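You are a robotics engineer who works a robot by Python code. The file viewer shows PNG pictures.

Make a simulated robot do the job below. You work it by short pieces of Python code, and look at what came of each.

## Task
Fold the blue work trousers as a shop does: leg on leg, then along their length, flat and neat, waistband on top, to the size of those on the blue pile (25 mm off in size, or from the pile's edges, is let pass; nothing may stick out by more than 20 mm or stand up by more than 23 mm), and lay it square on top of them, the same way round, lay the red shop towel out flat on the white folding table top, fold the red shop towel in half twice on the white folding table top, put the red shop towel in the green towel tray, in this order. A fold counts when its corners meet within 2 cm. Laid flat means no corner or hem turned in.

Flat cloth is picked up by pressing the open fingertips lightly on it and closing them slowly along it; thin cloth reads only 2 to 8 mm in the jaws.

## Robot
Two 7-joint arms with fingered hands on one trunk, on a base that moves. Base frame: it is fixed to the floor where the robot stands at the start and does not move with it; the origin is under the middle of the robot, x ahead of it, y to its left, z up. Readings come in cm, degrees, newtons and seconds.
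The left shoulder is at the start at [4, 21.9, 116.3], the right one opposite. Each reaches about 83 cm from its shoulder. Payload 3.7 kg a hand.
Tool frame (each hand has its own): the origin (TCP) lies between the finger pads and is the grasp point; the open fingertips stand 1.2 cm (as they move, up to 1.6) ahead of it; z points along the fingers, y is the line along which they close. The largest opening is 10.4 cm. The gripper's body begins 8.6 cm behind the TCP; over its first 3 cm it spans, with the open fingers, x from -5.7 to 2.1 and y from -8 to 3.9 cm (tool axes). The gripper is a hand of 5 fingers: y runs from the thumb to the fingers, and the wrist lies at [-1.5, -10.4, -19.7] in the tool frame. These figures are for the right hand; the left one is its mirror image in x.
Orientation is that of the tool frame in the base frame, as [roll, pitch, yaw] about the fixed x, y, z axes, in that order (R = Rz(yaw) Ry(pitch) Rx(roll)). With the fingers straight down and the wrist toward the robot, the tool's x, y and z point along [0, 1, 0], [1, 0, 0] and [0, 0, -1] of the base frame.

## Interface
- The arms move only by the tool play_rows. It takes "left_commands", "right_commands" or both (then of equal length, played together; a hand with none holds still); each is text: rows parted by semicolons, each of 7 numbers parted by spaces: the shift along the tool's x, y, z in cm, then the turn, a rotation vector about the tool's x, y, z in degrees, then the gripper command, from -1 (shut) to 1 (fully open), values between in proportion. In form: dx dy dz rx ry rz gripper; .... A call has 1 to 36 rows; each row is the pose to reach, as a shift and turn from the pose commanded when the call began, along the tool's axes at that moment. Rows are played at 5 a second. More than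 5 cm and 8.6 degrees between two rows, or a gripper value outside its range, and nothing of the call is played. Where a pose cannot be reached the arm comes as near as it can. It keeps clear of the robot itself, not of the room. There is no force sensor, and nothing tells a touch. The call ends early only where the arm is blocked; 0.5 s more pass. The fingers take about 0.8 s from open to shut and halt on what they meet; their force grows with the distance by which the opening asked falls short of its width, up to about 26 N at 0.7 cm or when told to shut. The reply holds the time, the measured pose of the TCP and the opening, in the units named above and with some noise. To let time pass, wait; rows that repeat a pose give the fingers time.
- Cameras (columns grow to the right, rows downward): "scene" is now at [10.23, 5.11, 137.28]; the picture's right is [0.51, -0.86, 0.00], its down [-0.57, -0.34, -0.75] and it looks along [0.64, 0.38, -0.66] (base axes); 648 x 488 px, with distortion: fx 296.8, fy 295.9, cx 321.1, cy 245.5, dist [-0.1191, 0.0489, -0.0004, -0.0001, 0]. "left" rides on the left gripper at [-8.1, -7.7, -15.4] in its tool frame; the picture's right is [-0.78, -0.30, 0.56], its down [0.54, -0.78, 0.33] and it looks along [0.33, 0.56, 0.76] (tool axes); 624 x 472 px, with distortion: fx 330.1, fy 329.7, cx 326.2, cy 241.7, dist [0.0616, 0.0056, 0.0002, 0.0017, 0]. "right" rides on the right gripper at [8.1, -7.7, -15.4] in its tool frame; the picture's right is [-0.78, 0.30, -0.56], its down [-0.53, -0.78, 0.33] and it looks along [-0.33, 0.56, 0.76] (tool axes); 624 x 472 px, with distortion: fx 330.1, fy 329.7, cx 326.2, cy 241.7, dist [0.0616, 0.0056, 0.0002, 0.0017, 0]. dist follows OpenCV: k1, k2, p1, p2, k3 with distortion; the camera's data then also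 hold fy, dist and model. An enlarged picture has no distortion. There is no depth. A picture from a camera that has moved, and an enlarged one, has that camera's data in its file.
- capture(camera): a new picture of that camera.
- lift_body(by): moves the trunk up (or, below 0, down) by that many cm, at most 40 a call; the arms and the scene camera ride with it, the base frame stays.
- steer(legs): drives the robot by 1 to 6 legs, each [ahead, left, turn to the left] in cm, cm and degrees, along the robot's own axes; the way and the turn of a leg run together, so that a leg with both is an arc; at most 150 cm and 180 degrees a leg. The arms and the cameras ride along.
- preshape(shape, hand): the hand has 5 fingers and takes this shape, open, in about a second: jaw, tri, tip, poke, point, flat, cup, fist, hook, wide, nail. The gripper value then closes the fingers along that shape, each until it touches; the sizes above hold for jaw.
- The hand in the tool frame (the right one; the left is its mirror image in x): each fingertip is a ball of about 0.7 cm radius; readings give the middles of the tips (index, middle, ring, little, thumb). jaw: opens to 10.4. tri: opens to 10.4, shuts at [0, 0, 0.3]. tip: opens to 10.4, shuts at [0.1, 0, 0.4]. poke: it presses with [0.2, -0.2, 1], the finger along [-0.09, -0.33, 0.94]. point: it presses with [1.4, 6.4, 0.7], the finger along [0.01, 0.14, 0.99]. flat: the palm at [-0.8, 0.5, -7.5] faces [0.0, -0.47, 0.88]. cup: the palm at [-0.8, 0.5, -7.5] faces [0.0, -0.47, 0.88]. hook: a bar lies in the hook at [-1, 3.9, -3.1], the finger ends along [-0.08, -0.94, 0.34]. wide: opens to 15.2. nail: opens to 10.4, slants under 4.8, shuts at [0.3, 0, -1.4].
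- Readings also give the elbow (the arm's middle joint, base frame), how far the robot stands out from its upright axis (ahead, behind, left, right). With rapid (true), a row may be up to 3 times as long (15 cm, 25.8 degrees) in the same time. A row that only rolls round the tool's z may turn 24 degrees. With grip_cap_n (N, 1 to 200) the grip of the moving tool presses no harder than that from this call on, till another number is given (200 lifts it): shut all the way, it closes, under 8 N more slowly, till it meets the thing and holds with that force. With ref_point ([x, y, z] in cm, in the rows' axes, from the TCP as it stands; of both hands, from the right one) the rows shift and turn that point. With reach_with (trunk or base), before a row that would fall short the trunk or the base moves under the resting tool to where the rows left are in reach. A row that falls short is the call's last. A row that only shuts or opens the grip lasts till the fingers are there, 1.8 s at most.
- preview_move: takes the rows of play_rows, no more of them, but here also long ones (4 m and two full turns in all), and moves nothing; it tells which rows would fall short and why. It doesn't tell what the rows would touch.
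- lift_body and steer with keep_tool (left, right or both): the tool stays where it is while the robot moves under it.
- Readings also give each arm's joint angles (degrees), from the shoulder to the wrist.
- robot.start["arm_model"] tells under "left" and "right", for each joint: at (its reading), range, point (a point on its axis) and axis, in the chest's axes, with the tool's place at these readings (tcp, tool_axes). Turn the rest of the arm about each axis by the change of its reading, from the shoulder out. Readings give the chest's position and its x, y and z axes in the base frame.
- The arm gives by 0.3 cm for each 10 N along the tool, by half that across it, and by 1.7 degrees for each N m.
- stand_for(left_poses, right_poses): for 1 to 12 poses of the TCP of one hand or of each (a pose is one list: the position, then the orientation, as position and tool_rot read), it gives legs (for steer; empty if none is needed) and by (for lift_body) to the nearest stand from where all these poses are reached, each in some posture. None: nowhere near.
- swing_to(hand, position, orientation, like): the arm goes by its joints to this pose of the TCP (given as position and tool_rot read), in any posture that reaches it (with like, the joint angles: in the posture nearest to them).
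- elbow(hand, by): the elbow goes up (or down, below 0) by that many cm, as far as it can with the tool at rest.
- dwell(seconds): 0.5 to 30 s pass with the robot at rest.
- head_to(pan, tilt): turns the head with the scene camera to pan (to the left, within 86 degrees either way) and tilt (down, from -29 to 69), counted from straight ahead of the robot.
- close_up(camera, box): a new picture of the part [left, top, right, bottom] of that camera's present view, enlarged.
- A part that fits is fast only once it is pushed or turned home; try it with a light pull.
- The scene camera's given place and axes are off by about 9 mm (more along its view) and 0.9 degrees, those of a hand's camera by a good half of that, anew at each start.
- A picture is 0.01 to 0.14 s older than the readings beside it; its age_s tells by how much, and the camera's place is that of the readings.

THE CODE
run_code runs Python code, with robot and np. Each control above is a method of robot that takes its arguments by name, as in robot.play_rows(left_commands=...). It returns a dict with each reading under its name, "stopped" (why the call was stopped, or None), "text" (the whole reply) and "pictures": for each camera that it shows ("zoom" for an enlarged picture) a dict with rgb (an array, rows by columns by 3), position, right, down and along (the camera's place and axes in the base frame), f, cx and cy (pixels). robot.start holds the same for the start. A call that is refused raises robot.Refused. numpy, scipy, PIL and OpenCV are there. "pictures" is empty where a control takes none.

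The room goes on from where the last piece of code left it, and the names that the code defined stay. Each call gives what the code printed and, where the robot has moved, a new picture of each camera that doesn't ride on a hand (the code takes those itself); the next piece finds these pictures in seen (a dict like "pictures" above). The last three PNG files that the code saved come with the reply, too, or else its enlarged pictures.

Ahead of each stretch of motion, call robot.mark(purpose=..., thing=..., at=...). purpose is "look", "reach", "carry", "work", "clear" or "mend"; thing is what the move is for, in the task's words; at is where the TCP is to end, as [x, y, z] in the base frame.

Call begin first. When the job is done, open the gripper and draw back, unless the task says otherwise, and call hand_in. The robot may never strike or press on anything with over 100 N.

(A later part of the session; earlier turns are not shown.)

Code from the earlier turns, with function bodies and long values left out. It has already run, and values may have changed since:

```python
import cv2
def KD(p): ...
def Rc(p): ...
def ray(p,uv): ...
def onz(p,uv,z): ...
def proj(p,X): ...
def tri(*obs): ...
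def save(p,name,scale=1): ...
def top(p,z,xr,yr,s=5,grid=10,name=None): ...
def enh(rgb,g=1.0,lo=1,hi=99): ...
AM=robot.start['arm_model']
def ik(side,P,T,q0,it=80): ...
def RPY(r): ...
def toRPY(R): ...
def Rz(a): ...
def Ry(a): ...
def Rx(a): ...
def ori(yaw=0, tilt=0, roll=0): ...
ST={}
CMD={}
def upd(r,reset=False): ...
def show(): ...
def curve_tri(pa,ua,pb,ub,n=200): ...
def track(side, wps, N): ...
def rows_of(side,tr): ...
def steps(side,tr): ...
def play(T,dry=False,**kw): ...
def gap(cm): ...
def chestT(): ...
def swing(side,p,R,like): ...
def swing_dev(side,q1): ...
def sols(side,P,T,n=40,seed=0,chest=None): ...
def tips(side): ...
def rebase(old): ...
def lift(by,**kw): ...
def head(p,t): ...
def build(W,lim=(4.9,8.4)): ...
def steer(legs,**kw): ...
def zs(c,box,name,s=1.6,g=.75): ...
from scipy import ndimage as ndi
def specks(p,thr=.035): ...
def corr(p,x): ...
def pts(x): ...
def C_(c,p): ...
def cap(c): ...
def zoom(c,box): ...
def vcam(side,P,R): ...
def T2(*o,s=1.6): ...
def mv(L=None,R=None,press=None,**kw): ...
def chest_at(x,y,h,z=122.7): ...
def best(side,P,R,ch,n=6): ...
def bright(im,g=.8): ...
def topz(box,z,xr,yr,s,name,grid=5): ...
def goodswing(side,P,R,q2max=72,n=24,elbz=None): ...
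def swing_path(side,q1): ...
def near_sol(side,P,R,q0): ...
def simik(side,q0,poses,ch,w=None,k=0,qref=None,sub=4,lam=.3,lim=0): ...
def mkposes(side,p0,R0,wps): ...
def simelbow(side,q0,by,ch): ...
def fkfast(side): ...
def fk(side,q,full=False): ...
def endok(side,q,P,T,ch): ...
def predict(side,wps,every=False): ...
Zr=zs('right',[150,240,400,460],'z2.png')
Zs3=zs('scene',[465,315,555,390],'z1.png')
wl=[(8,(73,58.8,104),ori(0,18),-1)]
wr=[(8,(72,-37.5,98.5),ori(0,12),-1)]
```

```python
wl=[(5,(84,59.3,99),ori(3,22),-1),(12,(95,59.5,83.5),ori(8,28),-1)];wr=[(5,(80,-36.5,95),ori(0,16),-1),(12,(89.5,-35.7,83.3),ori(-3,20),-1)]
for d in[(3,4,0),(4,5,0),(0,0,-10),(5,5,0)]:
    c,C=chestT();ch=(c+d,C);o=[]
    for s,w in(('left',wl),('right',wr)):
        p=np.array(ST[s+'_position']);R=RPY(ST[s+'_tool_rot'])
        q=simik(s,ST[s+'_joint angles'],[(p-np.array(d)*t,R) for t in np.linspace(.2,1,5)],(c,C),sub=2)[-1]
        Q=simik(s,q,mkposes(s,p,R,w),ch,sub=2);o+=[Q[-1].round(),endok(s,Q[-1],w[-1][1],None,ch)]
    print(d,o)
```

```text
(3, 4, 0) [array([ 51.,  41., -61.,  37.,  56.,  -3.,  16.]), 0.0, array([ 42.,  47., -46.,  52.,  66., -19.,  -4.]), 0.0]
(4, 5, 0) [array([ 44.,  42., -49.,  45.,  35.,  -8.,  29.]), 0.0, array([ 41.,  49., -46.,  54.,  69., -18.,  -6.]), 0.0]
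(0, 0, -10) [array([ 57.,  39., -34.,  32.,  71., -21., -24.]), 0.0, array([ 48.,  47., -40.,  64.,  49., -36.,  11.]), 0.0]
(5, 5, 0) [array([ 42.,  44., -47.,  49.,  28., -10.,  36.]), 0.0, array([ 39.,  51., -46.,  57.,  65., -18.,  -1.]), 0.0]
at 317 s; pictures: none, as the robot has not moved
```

```python
r=steer([[4,5,0]],keep_tool='both');show()
robot.mark(purpose='work',thing='blue work trousers, fold leg on leg',at=[89.5,-35.7,83.3])
wl=[(5,(85,59.5,99),ori(3,22),-1),(11,(95,59.7,84),ori(8,28),-1)];wr=[(5,(81,-36.5,95),ori(0,16),-1),(11,(89.5,-36,83.8),ori(-3,20),-1)]
print(predict('left',wl),predict('right',wr))
r=mv(wl,wr);show();print(ST['left_fingertips'],ST['right_fingertips'])
save(cap('right'),'r.png',1.2);save(cap('left'),'l.png',1.2);Zs=topz([120,170,600,380],81.5,(55,110),(-50,70),9,'t.png')
```

```text
left [73.2, 58.59, 103.9] [162.2, -0.1, 90.0] gap 0.06 q [34.8, 102.2, -48.4, 114.3, 59.7, -24.4, 41.4] elb [29.47, 66.19, 127.66] cmd [ 73.16  58.5  104.15]
right [72.13, -37.94, 98.47] [168.3, 0.2, 90.0] gap 0.0 q [25.7, 96.6, -43.5, 101.8, 79.5, -23.4, 16.1] elb [29.62, -40.53, 124.88] cmd [ 72.02 -37.63  98.51]
t 319.9 base [26.44, 13.05, -1.0] chest [26.49, 13.07, 122.39] stopped None
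[ 45.  43. -49.  45.  38.  -8.  26.] [ 41.  49. -44.  54.  68. -19.  -6.]
left [95.0, 59.74, 83.95] [152.2, 0.0, 97.9] gap 0.06 q [42.7, 43.4, -45.6, 48.3, 36.1, -10.4, 26.0] elb [48.26, 55.65, 105.71] cmd [95.  59.7 84. ]
right [89.3, -35.82, 83.91] [159.9, 0.1, 87.2] gap 0.0 q [39.0, 50.0, -42.8, 56.8, 65.4, -19.8, -3.5] elb [44.63, -32.69, 106.55] cmd [ 89.5 -36.   83.8]
t 323.6 base [26.44, 13.04, -1.0] chest [26.84, 13.03, 122.28] stopped None
[[-1.01, 1.18, 0.51], [1.05, 0.47, 0.29], [2.69, 0.19, 0.1], [4.19, 0.47, -1.16], [-0.28, 0.35, -0.08]] [[0.7, 1.38, 0.57], [-1.01, -0.1, 0.03], [-2.79, 0.12, 0.0], [-4.32, 0.4, -1.21], [0.77, 0.1, -0.14]]
at 324 s; pictures: scene, r.png, l.png, t.png
```

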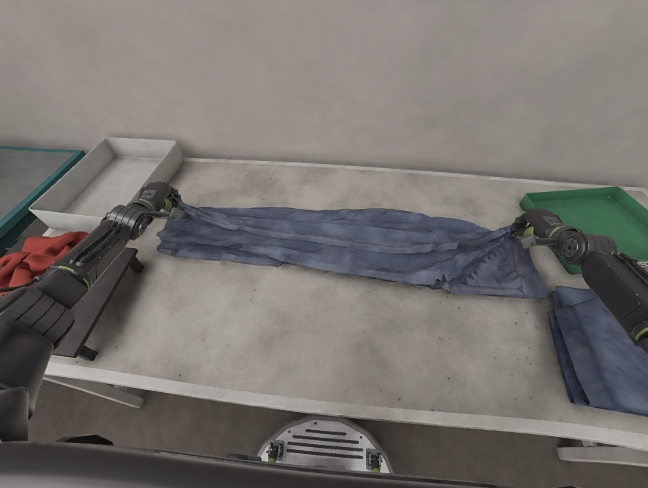

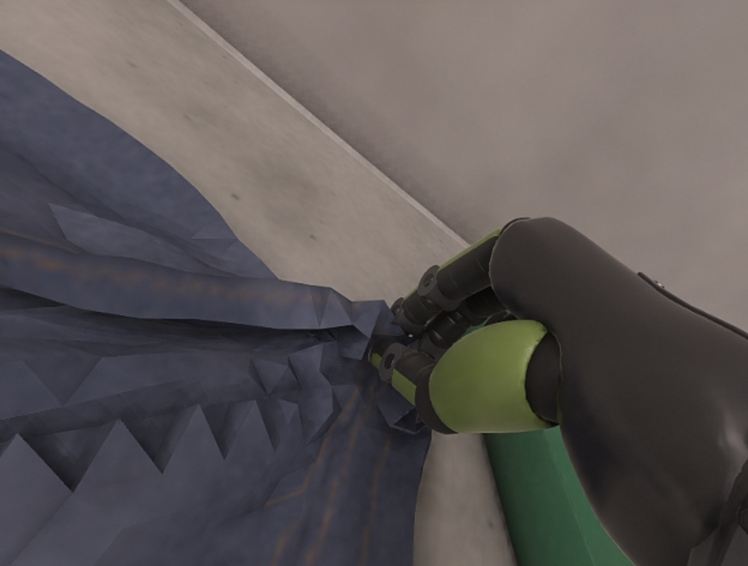

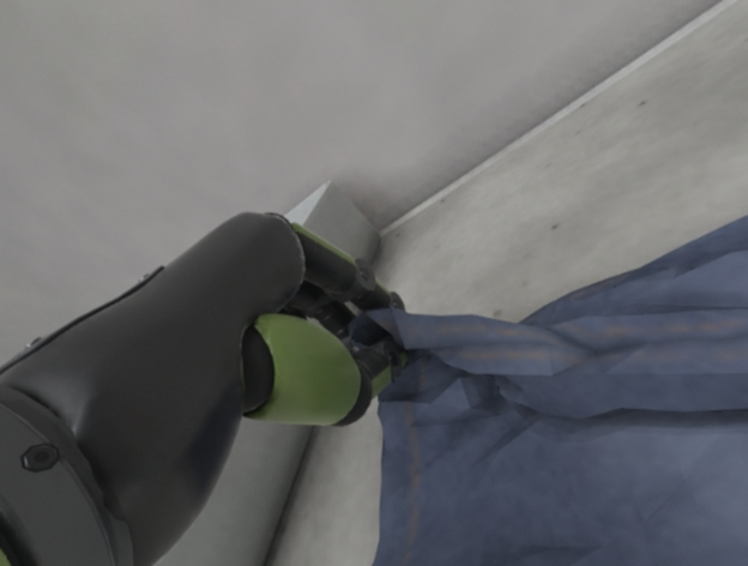

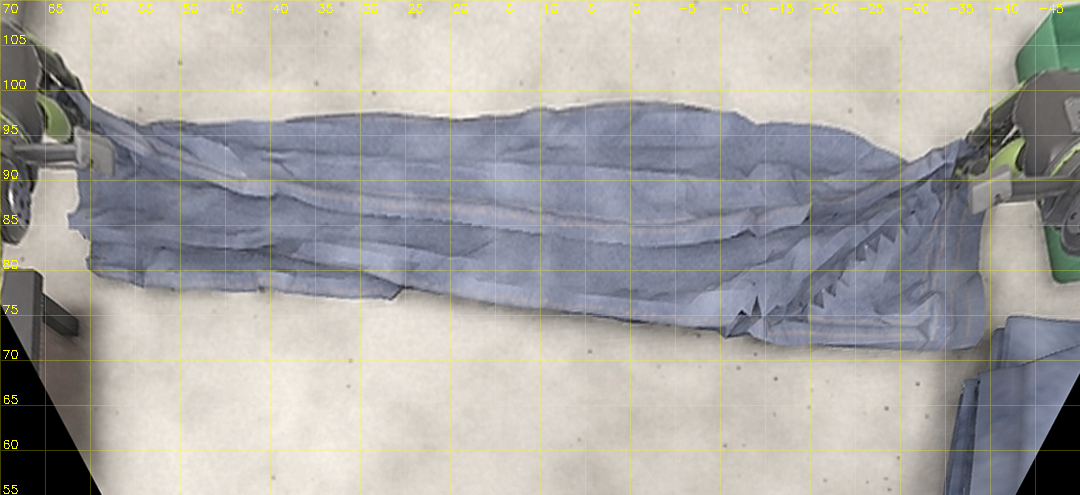

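```python
wl=[(4,(88,59.7,92),ori(3,22),-1),(8,(79,59.7,97),ori(0,16),-1),(10,(79.5,59.7,94.5),ori(0,16),-1),(14,(87,59.7,89),ori(3,22),-1),(18,(92.3,59.7,83),ori(5,26),-1)]
wr=[(18,(88.5,-36.3,83),ori(-3,20),-1)]
print(predict('left',wl),predict('right',wr))
r=mv(wl,wr);show()
save(cap('left'),'l.png',1.2);Zs=topz([120,170,600,380],81.5,(55,110),(-50,70),9,'t.png')
```

```text
[ 41.  49. -53.  53.  43.  -8.  26.] [ 37.  50. -43.  57.  66. -18.  -4.]
left [92.32, 59.83, 82.97] [153.9, 0.0, 95.0] gap 0.06 q [40.3, 48.7, -50.6, 54.1, 40.6, -9.0, 26.9] elb [46.62, 57.53, 106.38] cmd [92.3 59.7 83. ]
right [88.69, -36.21, 83.12] [160.0, 0.0, 86.8] gap 0.0 q [38.0, 50.0, -43.0, 55.7, 68.4, -18.3, -6.2] elb [43.89, -32.58, 106.5] cmd [ 88.5 -36.3  83. ]
t 327.7 base [26.44, 13.04, -1.0] chest [26.86, 13.19, 122.46] stopped None
at 328 s; pictures: scene, l.png, t.png
```

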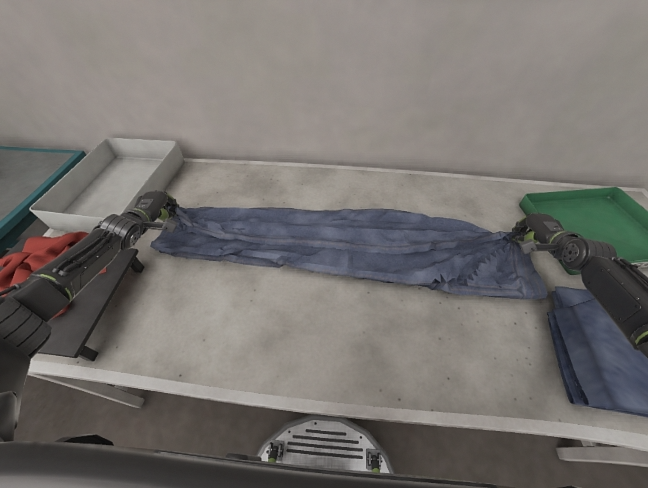

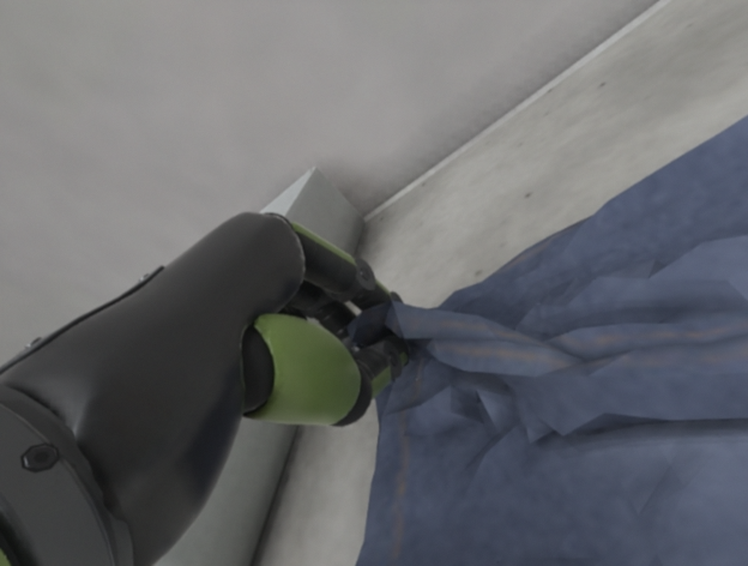

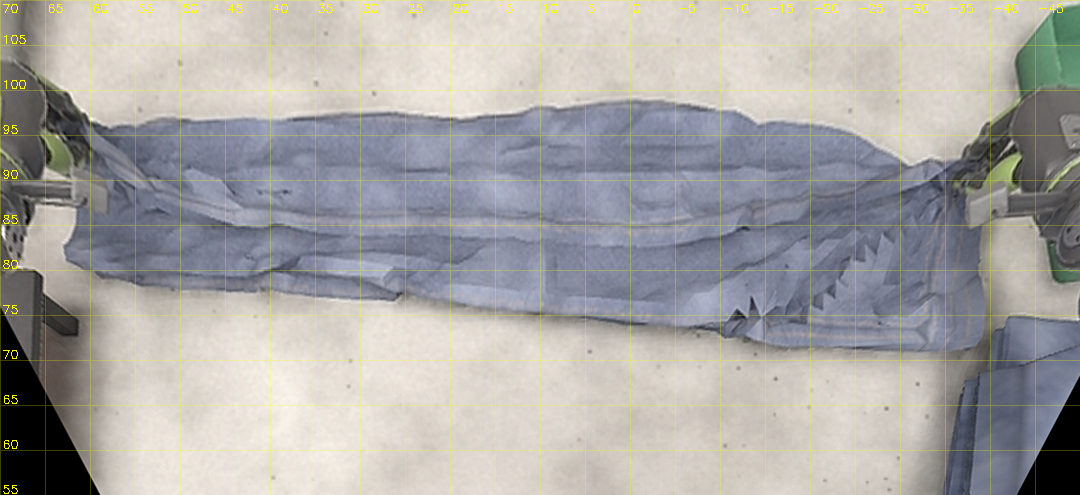

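```python
robot.mark(purpose='clear',thing='blue work trousers',at=[84,28,97])
pl,pr=CMD['left'][0].copy(),CMD['right'][0].copy()
wl=[(4,pl+[2,0,.7],None,gap(4)),(8,pl+[6,-.3,1.6],None,gap(4)),(12,pl+[4,-2,9],ori(0,24),gap(5)),(22,(83,32,97),ori(-8,6),gap(5))]
wr=[(4,pr+[2,0,.7],None,gap(4)),(8,pr+[5.5,0,1.8],None,gap(4)),(12,pr+[3,1,9],ori(0,18),gap(5)),(22,(83,-14,97),ori(8,6),gap(5))]
print(predict('left',wl),predict('right',wr))
r=mv(wl,wr);show()
LB=cap('left');RB=cap('right');save(LB,'l.png',1.3);save(RB,'r.png',1.3);Zs=topz([120,170,600,380],81.5,(55,110),(-50,70),9,'t.png')
```

```text
[ 87.  51. -99. 105.  47. -54.  63.] [ 52.  52. -50. 101.  47. -64.  33.]
left [83.08, 31.86, 96.95] [173.8, 0.0, 82.0] gap 4.91 q [83.5, 51.1, -94.4, 105.4, 45.7, -56.1, 62.1] elb [52.45, 57.97, 119.99] cmd [83. 32. 97.]
right [82.89, -14.22, 96.94] [174.0, 0.0, 97.9] gap 4.9 q [52.4, 53.1, -51.4, 101.3, 47.4, -63.3, 33.4] elb [46.65, -33.64, 110.57] cmd [ 83. -14.  97.]
t 333.1 base [26.44, 13.04, -1.0] chest [26.82, 13.06, 122.34] stopped None
at 333 s; pictures: scene, l.png, r.png, t.png
```

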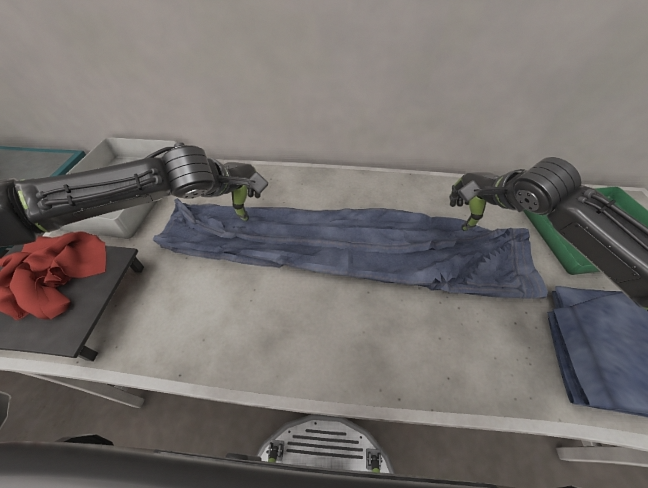

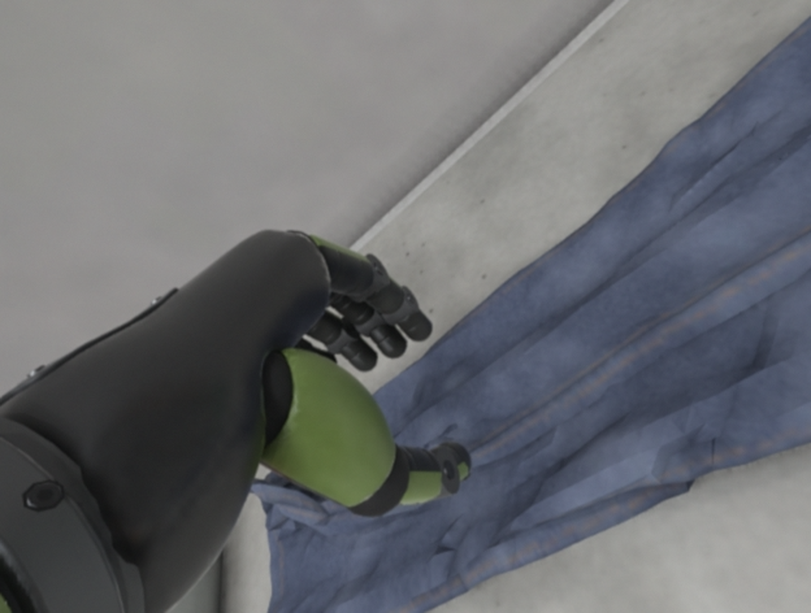

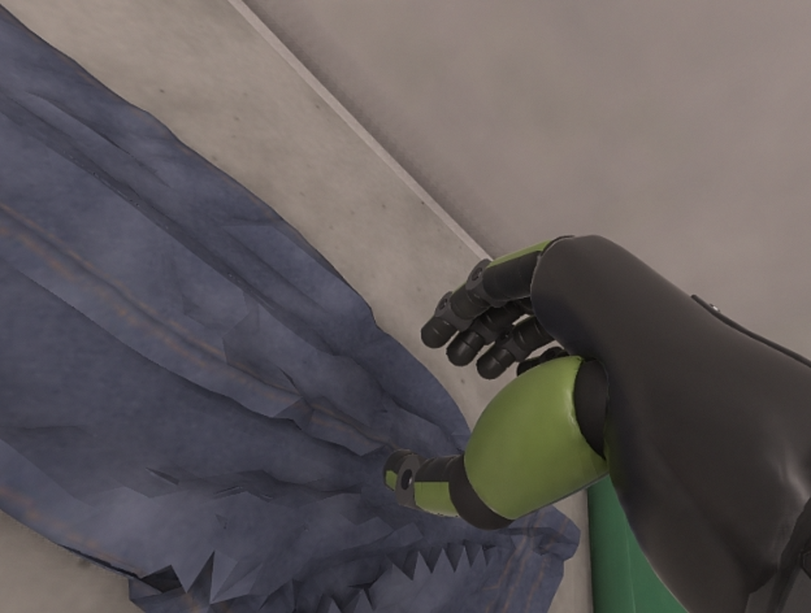

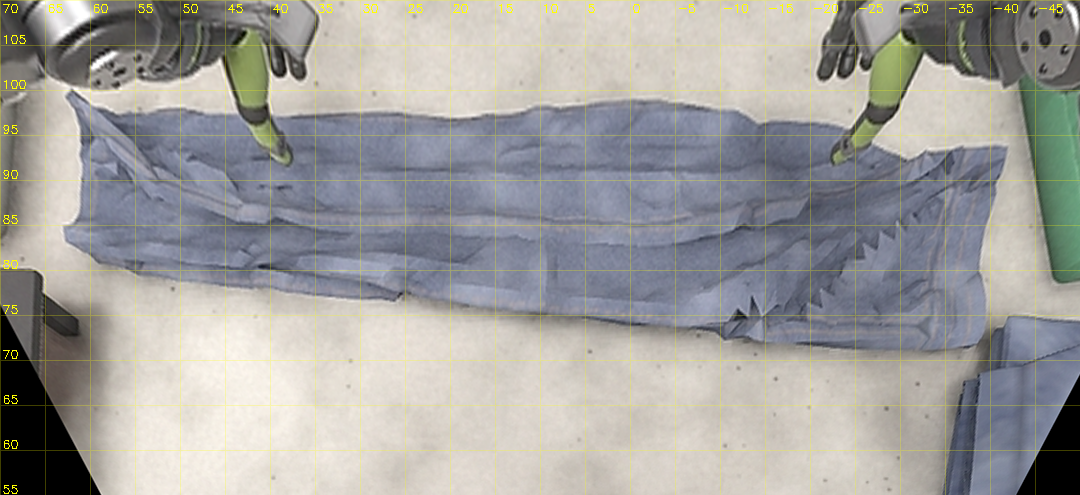

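```python
def warpg(p,G,X,Y,z):
    W=np.stack([X,Y,np.broadcast_to(z,X.shape)],-1).reshape(-1,3);C=(W-p['position'])@Rc(p);K,D=KD(p)
    a=C[:,0]/C[:,2];b=C[:,1]/C[:,2];r2=a*a+b*b;k=1+D[0]*r2+D[1]*r2*r2
    u=(K[0,0]*(a*k+2*D[2]*a*b+D[3]*(r2+2*a*a))+K[0,2]).reshape(X.shape).astype('f4');v=(K[1,1]*(b*k+D[2]*(r2+2*b*b)+2*D[3]*a*b)+K[1,2]).reshape(X.shape).astype('f4')
    ok=(u>1)&(v>1)&(u<G.shape[1]-2)&(v<G.shape[0]-2)&(C[:,2].reshape(X.shape)>1)
    return cv2.remap(G,u,v,cv2.INTER_LINEAR,borderMode=cv2.BORDER_REPLICATE),ok
def hmap(pairs,xr,yr,zr=(79.4,88),s=6,dz=.15,win=.8):
    xs=np.arange(xr[1],xr[0],-1/s);ys=np.arange(yr[1],yr[0],-1/s);Y,X=np.meshgrid(ys,xs);Z=np.arange(zr[0],zr[1],dz)
    gb=lambda a,sg:cv2.GaussianBlur(a,(0,0),sg)
    V=[];Gs={id(p):np.log(p['rgb'].astype('f4').mean(2)+8) for pr in pairs for p in pr}
    for z in Z:
        tot=np.zeros(X.shape,'f4');n=np.zeros(X.shape,'f4');Wp={}
        for pr in pairs:
            for p in pr:
                if id(p) not in Wp:
                    a,ok=warpg(p,Gs[id(p)],X,Y,z);a=gb(a,.15*s)-gb(a,.7*s);Wp[id(p)]=(np.tanh(a/.06),ok)
            (a,oa),(b,ob)=Wp[id(pr[0])],Wp[id(pr[1])]
            c=gb(a*b,win*s)/np.sqrt(gb(a*a,win*s)*gb(b*b,win*s)+1e-6);m=(oa&ob).astype('f4');tot+=np.clip(c,0,1)**2*m;n+=m
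        V.append(gb(tot/np.maximum(n,1)**.5,.3*s))
    V=np.array(V);return Z[V.argmax(0)],V.max(0),xs,ys
def showh(H,Q,xs,ys,name,zr=(79.5,86),thr=.25,up=1.5,grid=5):
    im=cv2.applyColorMap((np.clip((H-zr[0])/(zr[1]-zr[0]),0,1)*255).astype('u1'),cv2.COLORMAP_TURBO)[...,::-1].copy();im[Q<thr]=0
    im=cv2.resize(im,None,fx=up,fy=up,interpolation=cv2.INTER_NEAREST);s=up/(xs[0]-xs[1])
    for x in np.arange(np.ceil(xs[-1]/grid)*grid,xs[0],grid): r=int((xs[0]-x)*s);cv2.line(im,(0,r),(im.shape[1],r),(200,200,200),1);cv2.putText(im,f'{x:.0f}',(2,r-2),0,.4,(255,255,255),1)
    for y in np.arange(np.ceil(ys[-1]/grid)*grid,ys[0],grid): c=int((ys[0]-y)*s);cv2.line(im,(c,0),(c,im.shape[0]),(200,200,200),1);cv2.putText(im,f'{y:.0f}',(c+2,12),0,.4,(255,255,255),1)
    bar=cv2.applyColorMap(np.tile(np.linspace(0,255,im.shape[1]).astype('u1'),(18,1)),cv2.COLORMAP_TURBO)[...,::-1].copy()
    for z in np.arange(np.ceil(zr[0]),zr[1]): cv2.putText(bar,f'|{z:.0f}',(int((z-zr[0])/(zr[1]-zr[0])*im.shape[1]),13),0,.45,(255,255,255),1)
    save(np.vstack([im,bar]),name)
def hat(HM,x,y,r=.6):
    H,Q,xs,ys=HM;m=(abs(xs-x)<=r)[:,None]&(abs(ys-y)<=r)[None];return round(float(np.median(H[m])),1),round(float(Q[m].mean()),2)
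Za=zoom('scene',[140,150,360,315]);Zb=zoom('scene',[340,160,560,325])
HM=hmap([(Za,LB),(Zb,RB),(Za,RB),(Zb,LB)],(66,104),(-45,68));showh(*HM,'h.png')
for y in(30,20,-5,-10): print(y,[(x,hat(HM,x,y)[0]) for x in range(77,99,2)])
```

```text
30 [(77, 79.6), (79, 81.5), (81, 82.1), (83, 81.5), (85, 82.3), (87, 82.1), (89, 82.3), (91, 82.0), (93, 81.2), (95, 80.8), (97, 81.1)]
20 [(77, 80.5), (79, 81.8), (81, 81.8), (83, 81.2), (85, 82.0), (87, 81.8), (89, 82.0), (91, 81.7), (93, 80.8), (95, 80.3), (97, 80.3)]
-5 [(77, 82.0), (79, 80.9), (81, 81.1), (83, 81.2), (85, 82.1), (87, 82.4), (89, 82.1), (91, 81.5), (93, 80.9), (95, 80.3), (97, 81.1)]
-10 [(77, 82.3), (79, 82.0), (81, 81.2), (83, 81.8), (85, 82.9), (87, 82.3), (89, 81.8), (91, 81.7), (93, 80.8), (95, 80.2), (97, 80.0)]
at 333 s; pictures: h.png
```

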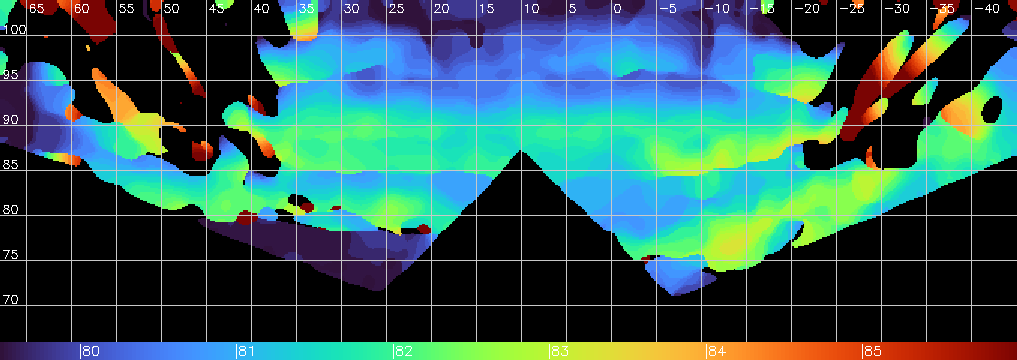

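```python
robot.mark(purpose='reach',thing='blue work trousers, folded-back seam',at=[84.3,-6,82.1])
wl=[(5,(84.6,31,86),ori(0,0),gap(4.8)),(9,(84.6,31,82.0),ori(0,0),gap(4.8))];wr=[(5,(84.2,-6,86),ori(0,0),gap(4.8)),(9,(84.2,-6,82.05),ori(0,0),gap(4.8))]
r=mv(wl,wr,press=True);show();print(tips('left'),tips('right'))
save(cap('left'),'l0.png',1.2)
r=mv([(8,(86.6,31,82.1),None,-1),(10,None,None,-1)],[(8,(86.3,-6,82.15),None,-1),(10,None,None,-1)],press=True);print(ST['left_finger_gap'],ST['right_finger_gap'],ST['left_fingertips'],ST['right_fingertips'])
robot.mark(purpose='work',thing='blue work trousers, turn the seam out flat',at=[96,-6,83])
r=mv([(5,(89.5,31,87),ori(0,5),-1)],[(5,(89.5,-6,87),ori(0,5),-1)]);show()
save(cap('left'),'l.png',1.2);save(cap('right'),'r.png',1.2)
```

```text
left [84.34, 31.06, 82.04] [180.0, 0.1, 90.0] gap 4.85 q [69.0, 38.7, -96.8, 85.6, 36.6, -50.7, 71.4] elb [55.04, 52.81, 113.0] cmd [84.6 31.  82. ]
right [84.36, -5.86, 82.11] [179.9, -0.3, 90.3] gap 4.89 q [46.0, 33.4, -59.9, 84.1, 28.3, -60.8, 47.6] elb [50.36, -25.12, 104.02] cmd [84.2  -6.   82.05]
t 335.3 base [26.44, 13.04, -1.0] chest [26.81, 13.1, 122.3] stopped None
[[87.62 30.46 81.61]
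 [87.36 32.18 81.63]
 [87.59 33.74 81.94]
 [87.78 35.17 83.35]
 [81.16 31.1  81.8 ]] [[ 87.59  -5.26  81.73]
 [ 87.59  -6.92  81.7 ]
 [ 87.62  -8.66  82.1 ]
 [ 87.73 -10.16  83.32]
 [ 81.14  -5.86  81.81]]
0.0 0.63 [[-0.65, 0.67, 0.43], [1.03, 0.59, 0.39], [2.76, 0.1, 0.07], [4.22, 0.29, -1.31], [0.1, -0.33, 0.29]] [[0.69, 1.06, 0.4], [-1.13, 1.03, 0.31], [-2.78, 0.67, 0.11], [-4.18, 0.88, -1.17], [0.14, -0.02, -0.12]]
left [89.51, 31.18, 87.06] [175.2, -0.1, 90.0] gap 0.0 q [74.1, 36.7, -95.5, 81.0, 39.2, -49.8, 67.5] elb [56.59, 52.12, 114.68] cmd [89.5 31.  87. ]
right [89.77, -5.7, 87.13] [174.9, 0.0, 90.3] gap 0.53 q [52.0, 30.2, -57.8, 78.5, 28.7, -59.7, 43.8] elb [52.6, -23.92, 105.7] cmd [89.5 -6.  87. ]
t 340.1 base [26.44, 13.04, -1.0] chest [26.81, 13.1, 122.19] stopped None
at 341 s; pictures: scene, l0.png, l.png, r.png
```

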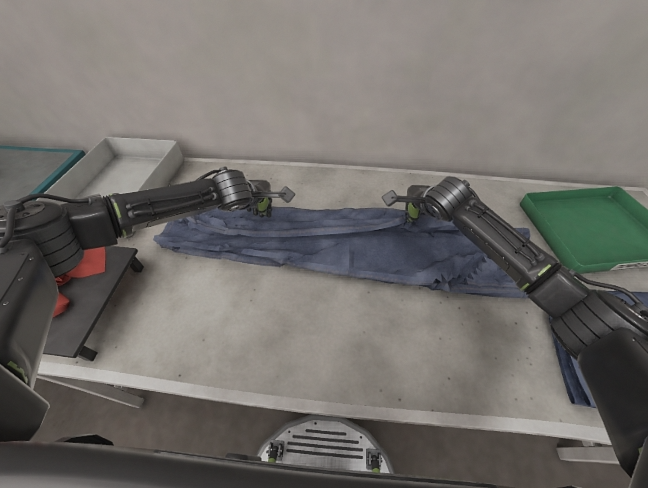

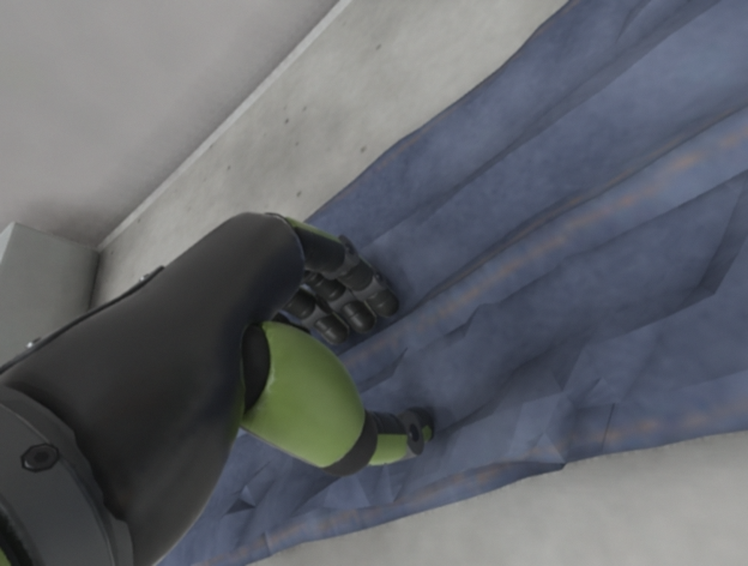

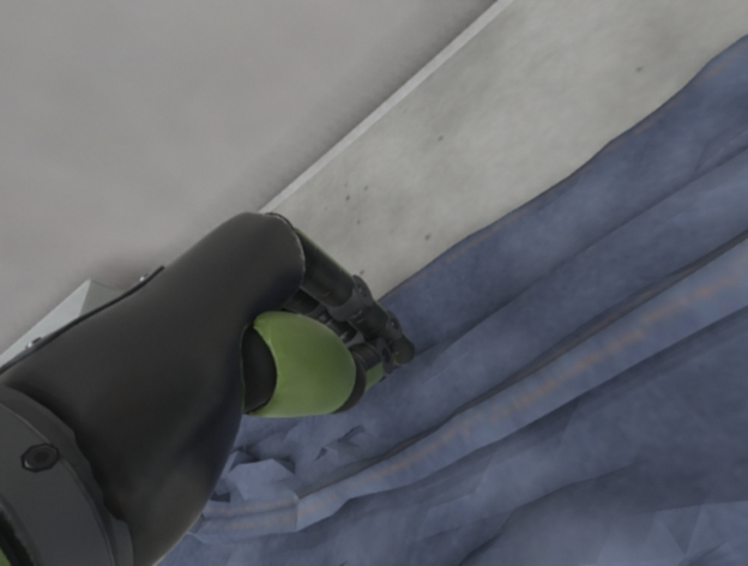

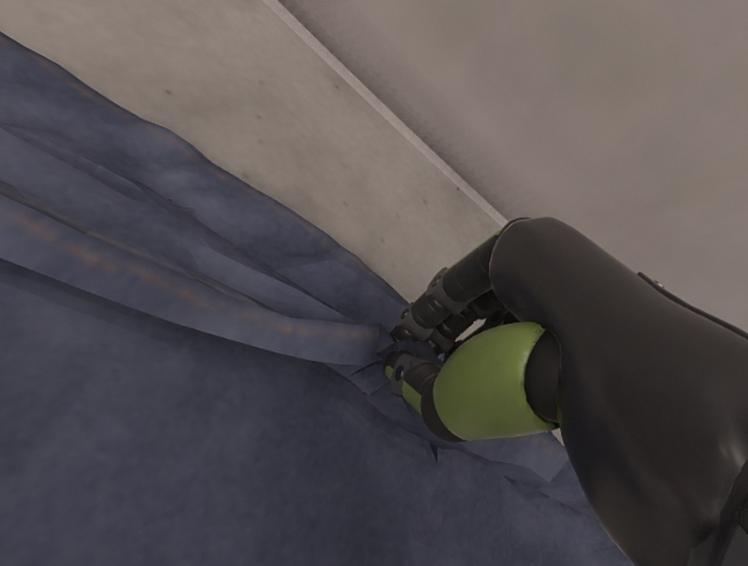

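```python
r=mv([(8,(87,31,91),ori(0,3),gap(5))],[(4,(93,-6,86.5),ori(0,10),-1),(8,(96.3,-6,83),ori(0,16),-1)]);show()
LB=cap('left');save(LB,'l.png',1.3);save(cap('right'),'r.png',1.2);Zs=topz([120,170,600,380],81.5,(55,110),(-50,70),9,'t.png')
```

```text
left [86.95, 31.14, 90.84] [176.7, 0.0, 89.9] gap 4.76 q [77.9, 40.8, -95.0, 90.3, 42.6, -56.0, 67.7] elb [56.15, 53.81, 117.09] cmd [87. 31. 91.]
right [96.11, -6.08, 82.92] [164.0, -0.2, 89.8] gap 0.34 q [51.0, 21.8, -58.5, 57.9, 15.7, -38.4, 47.8] elb [53.82, -19.63, 104.48] cmd [96.3 -6.  83. ]
t 344.9 base [26.44, 13.04, -1.0] chest [26.82, 13.11, 122.51] stopped None
at 346 s; pictures: scene, l.png, r.png, t.png
```

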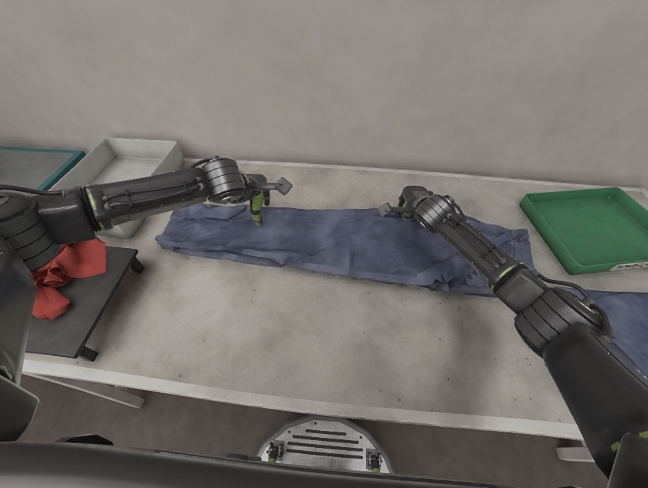

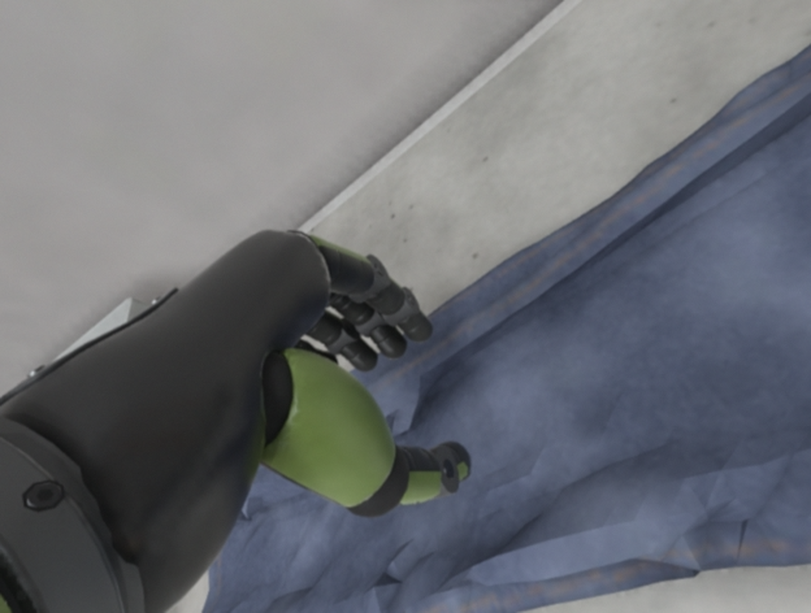

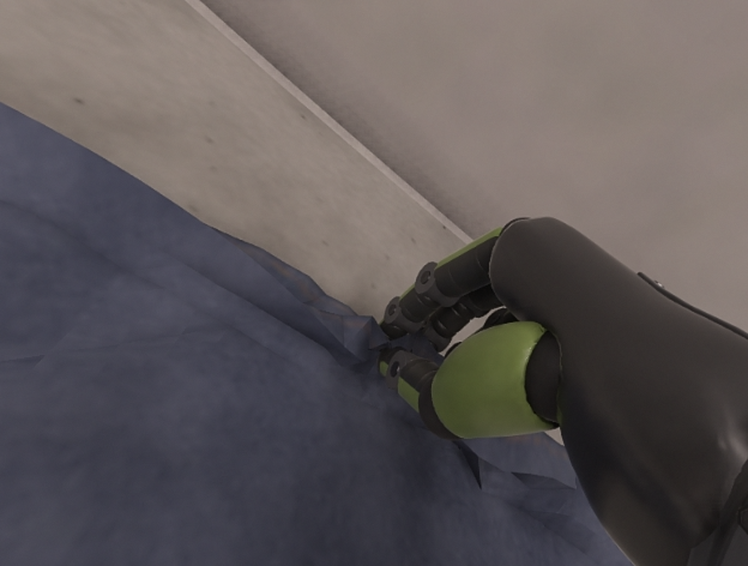

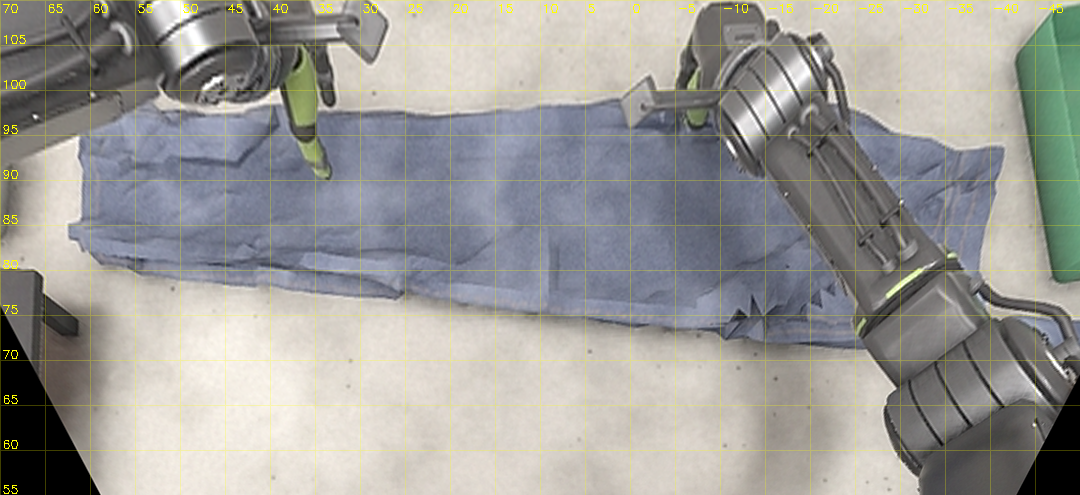

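```python
robot.mark(purpose='clear',thing='blue work trousers',at=[82,-26,104])
pr=CMD['right'][0].copy()
wr=[(4,pr+[1.2,0,.8],None,gap(4)),(8,pr+[0,0,9],ori(0,14),gap(5)),(17,(80,-30,105),ori(25,8),gap(6))]
wl=[(8,(86,38,95),None,None),(17,(80,60,105),ori(-25,8),gap(6))]
print(predict('left',wl),predict('right',wr))
r=mv(wl,wr);show()
LB=cap('left');RB=cap('right');save(RB,'r.png',1.3)
Za=zoom('scene',[140,150,360,315]);Zb=zoom('scene',[340,160,560,325])
def top2(ps,z,xr,yr,s,name,grid=5):
    ims=[]
    for p in ps:
        q=dict(p);q['rgb']=bright(p['rgb']);ims.append(top(q,z,xr,yr,s,0))
    im=ims[0]
    for b in ims[1:]: m=ndi.binary_dilation(im.sum(2)==0,iterations=3);im[m]=b[m]
    ov=im.copy()
    for x in np.arange(np.ceil(xr[0]/grid)*grid,xr[1],grid): r=int(round((xr[1]-x)*s));cv2.line(ov,(0,r),(im.shape[1],r),(255,255,0),1)
    for y in np.arange(np.ceil(yr[0]/grid)*grid,yr[1],grid): c=int(round((yr[1]-y)*s));cv2.line(ov,(c,0),(c,im.shape[0]),(255,255,0),1)
    im=cv2.addWeighted(im,.8,ov,.2,0)
    for x in np.arange(np.ceil(xr[0]/grid)*grid,xr[1],grid): cv2.putText(im,f'{x:.0f}',(2,int((xr[1]-x)*s)-2),0,.45,(200,0,0),1)
    for y in np.arange(np.ceil(yr[0]/grid)*grid,yr[1],grid): cv2.putText(im,f'{y:.0f}',(int((yr[1]-y)*s)+2,13),0,.45,(200,0,0),1)
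    if name: save(im,name)
    return im
save(np.vstack([top2([Za],81.2,(66,104),(8,68),17,None)[:,:1020],top2([Zb],81.2,(66,104),(-46,14),17,None)[:,:1020]]),'t.png')
```

```text
[ 88.  79. -87.  79. 111. -51. -32.] [ 57.  72. -45.  86.  93. -59. -19.]
left [79.76, 59.77, 105.0] [172.3, 0.1, 65.4] gap 6.01 q [84.4, 79.6, -82.0, 80.7, 109.0, -51.7, -29.4] elb [38.91, 65.56, 121.98] cmd [ 80.  60. 105.]
right [80.17, -30.14, 105.03] [172.2, 0.1, 114.8] gap 5.96 q [55.9, 71.2, -43.7, 85.2, 92.2, -59.6, -19.8] elb [39.98, -38.71, 117.56] cmd [ 80. -30. 105.]
t 349.8 base [26.44, 13.04, -1.0] chest [26.71, 13.13, 122.55] stopped None
at 350 s; pictures: scene, r.png, t.png
```

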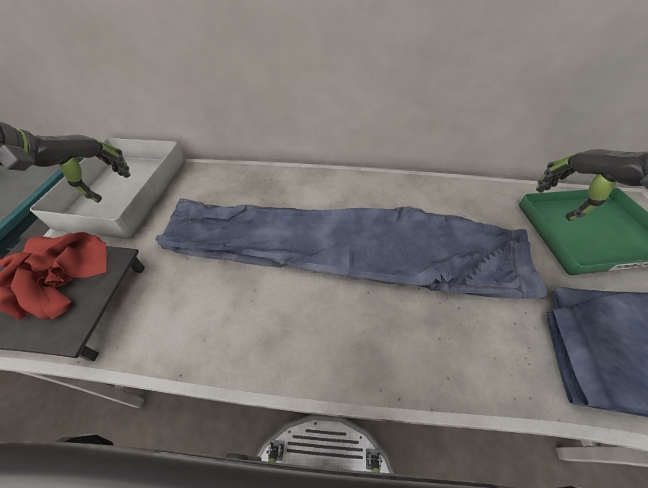

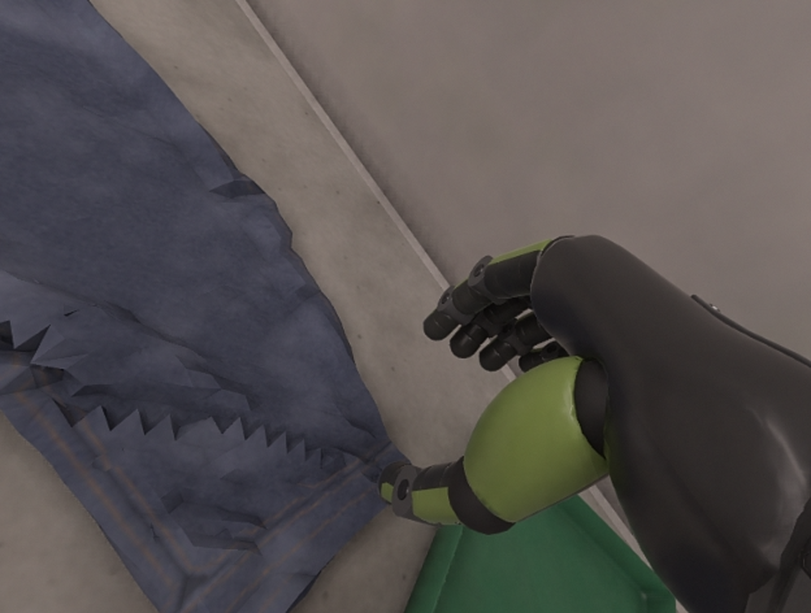

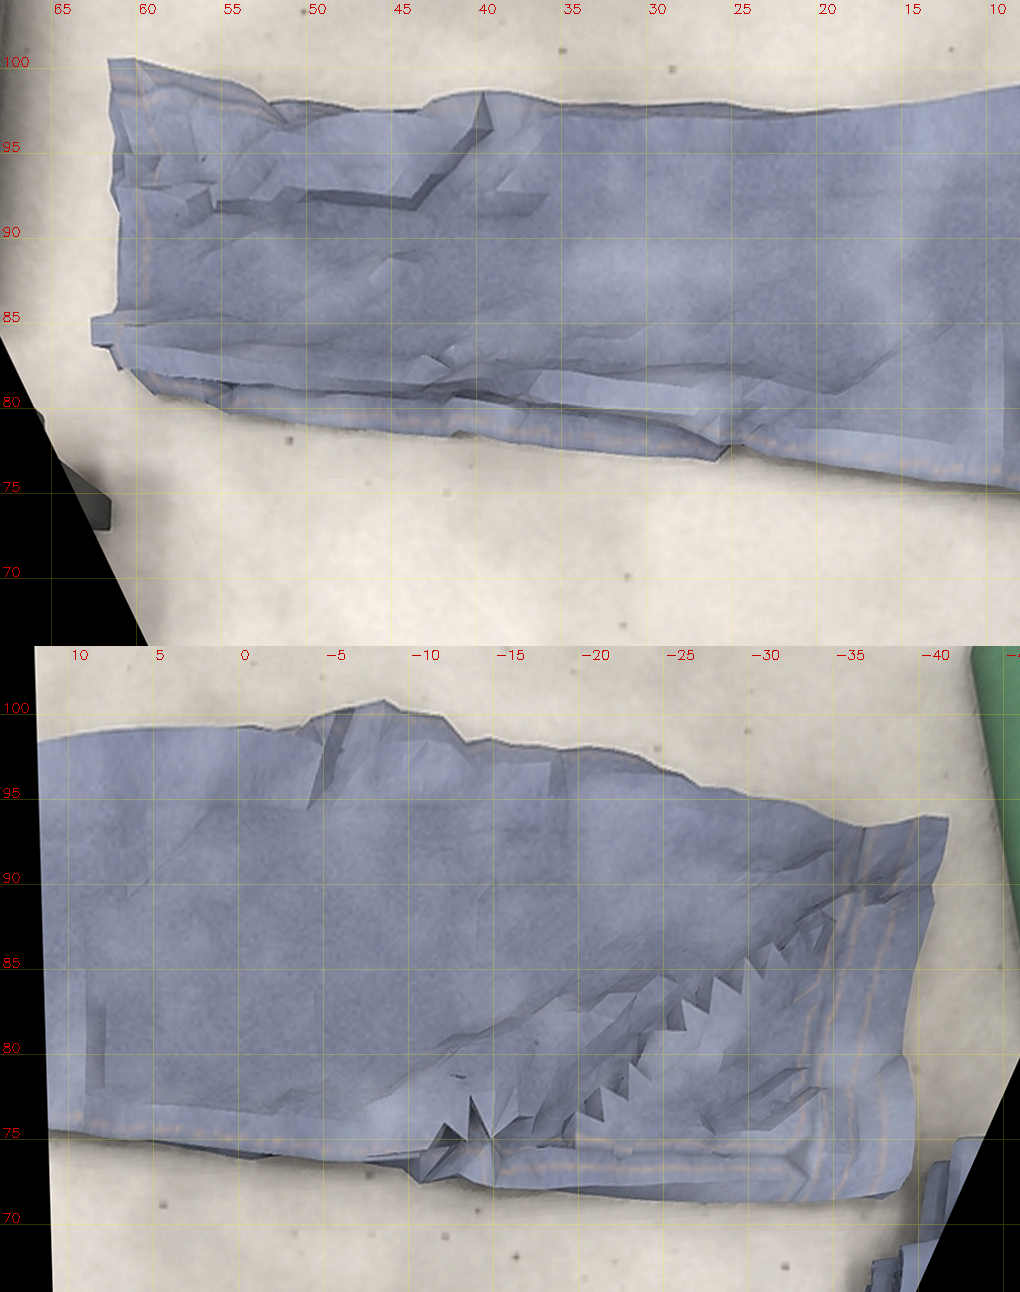

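```python
def simplan(side,wps,bx,by,hd,cz,q0=None):
    ch=chest_at(bx,by,hd,cz);q=np.array(ST[side+'_joint angles'] if q0 is None else q0,float)
    p,t=fk(side,q);p=ch[1]@p+ch[0];t=ch[1]@t
    ps=mkposes(side,p,t,wps);Q=simik(side,q,ps,ch,sub=2);rg=np.array(AM[side]['range'])
    err=max(endok(side,a,b[0],None,ch) for a,b in zip(Q,ps));m=np.minimum(Q-rg[:,0],rg[:,1]-Q).min(0)
    return err,m.round(),Q[-1].round(),Q
wr=[(14,(88,55,93),ori(70,8,-10),0),(20,(90,58.8,81.2),ori(78,3,-10),0),(26,(90,53,92),ori(82,8,-12),-1),(32,(89.5,36,100),ori(88,18,-14),-1),(42,(88.5,15,84),ori(96,30,-15),-1),(48,(87,8,90),ori(90,30,-15),-1)]
for b in[(24,38,35,122.5),(24,38,35,113),(24,42,35,113),(25,42,25,112),(27,48,0,110),(27,52,10,112)]:
    print(b,simplan('right',wr,*b)[:3])
```

```text
(24, 38, 35, 122.5) (1.1, array([54., 50., 86., 29.,  0., 30., 41.]), array([ -12.,   75.,   -9.,   43.,  164.,  -82., -128.]))
(24, 38, 35, 113) (11.2, array([50., 51., 70., 48.,  0., 31., 40.]), array([  40.,   96.,  -77.,   53.,  164.,  -82., -128.]))
(24, 42, 35, 113) (5.1, array([23., 52., 87., 38.,  0., 24., 44.]), array([ -43.,   80.,   31.,   45.,  161.,  -89., -118.]))
(25, 42, 25, 112) (0.0, array([89., 47., 86., 40., 16., 27., 59.]), array([  23.,   77.,  -21.,   46.,  148.,  -88., -110.]))
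(27, 48, 0, 110) (21.0, array([86., 15., 84.,  0., 47.,  6., 41.]), array([  37.,   49.,    0.,   81.,  108., -108.,  -76.]))
(27, 52, 10, 112) (60.6, array([0., 0., 0., 0., 0., 0., 0.]), array([  90.,   53., -147.,   19., -148., -104., -132.]))
at 350 s; pictures: none, as the robot has not moved
```

```python
def goto(x,y,hd,**kw):
    x0,y0,h0=ST['robot x, y, heading'];th=hd-h0;d=Rz(-h0-th/2)@[x-x0,y-y0,0];k=np.sinc(np.radians(th)/2/np.pi)
    return steer([[round(d[0]/k,2),round(d[1]/k,2),round(th,2)]],**kw)
robot.mark(purpose='reach',thing='blue work trousers, both hems',at=[90.5,59.5,81.1])
# left hand draws in a little so that it stays clear of the bin and the teal table when the base turns
r=mv([(10,(74,42,116),ori(-30,15),gap(6))],[(10,(80,-16,112),ori(40,8),gap(5))]);
r=goto(24.5,42,25);show()
r=lift(-10.5);show()
head(-8,52)
w=[(10,(89,56,92),ori(72,3,-10),gap(5)),(14,(90.5,59.4,86),ori(80,-4,-8),gap(5))];print(predict('right',w))
r=mv(R=w);show();RB=cap('right');save(RB,'r.png',1.5)
```

```text
left [54.25, 89.57, 116.04] [165.0, 0.0, 85.9] gap 6.01 q [100.0, 81.8, -80.5, 115.3, 94.5, -55.0, 6.4] elb [10.91, 94.62, 123.63] cmd [ 54.36  89.41 115.95]
right [85.14, 40.02, 112.02] [171.9, 0.0, 156.6] gap 4.99 q [69.7, 60.3, -46.6, 94.4, 90.7, -71.6, -12.3] elb [63.84, 6.77, 117.64] cmd [ 85.39  40.04 112.11]
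t 355.6 base [24.54, 42.49, 25.3] chest [24.6, 42.39, 122.22] stopped None
left [54.2, 89.31, 105.58] [165.0, 0.0, 85.9] gap 6.01 q [99.7, 81.7, -80.4, 115.2, 94.3, -55.0, 6.5] elb [11.15, 94.6, 113.29] cmd [ 54.36  89.41 105.54]
right [85.19, 39.84, 101.54] [171.8, 0.0, 156.6] gap 4.99 q [69.5, 60.0, -46.4, 94.3, 90.5, -71.7, -12.3] elb [64.08, 6.63, 106.92] cmd [ 85.39  40.04 101.7 ]
t 357.4 base [24.54, 42.49, 25.3] chest [24.65, 42.23, 111.81] stopped None
[ 74.  18. -62.  49.  74. -64. -34.]
left [54.22, 89.37, 105.52] [165.0, 0.0, 85.9] gap 6.01 q [99.7, 81.9, -80.4, 115.4, 94.3, -54.9, 6.6] elb [11.15, 94.6, 113.29] cmd [ 54.17  89.24 105.53]
right [90.58, 59.46, 86.2] [-176.2, 7.9, 170.4] gap 4.99 q [73.1, 19.0, -60.4, 50.7, 73.1, -64.8, -33.7] elb [67.94, 29.2, 104.07] cmd [90.5 59.4 86. ]
t 362.4 base [24.54, 42.49, 25.3] chest [24.72, 42.46, 111.76] stopped None
at 362 s; pictures: scene, r.png
```

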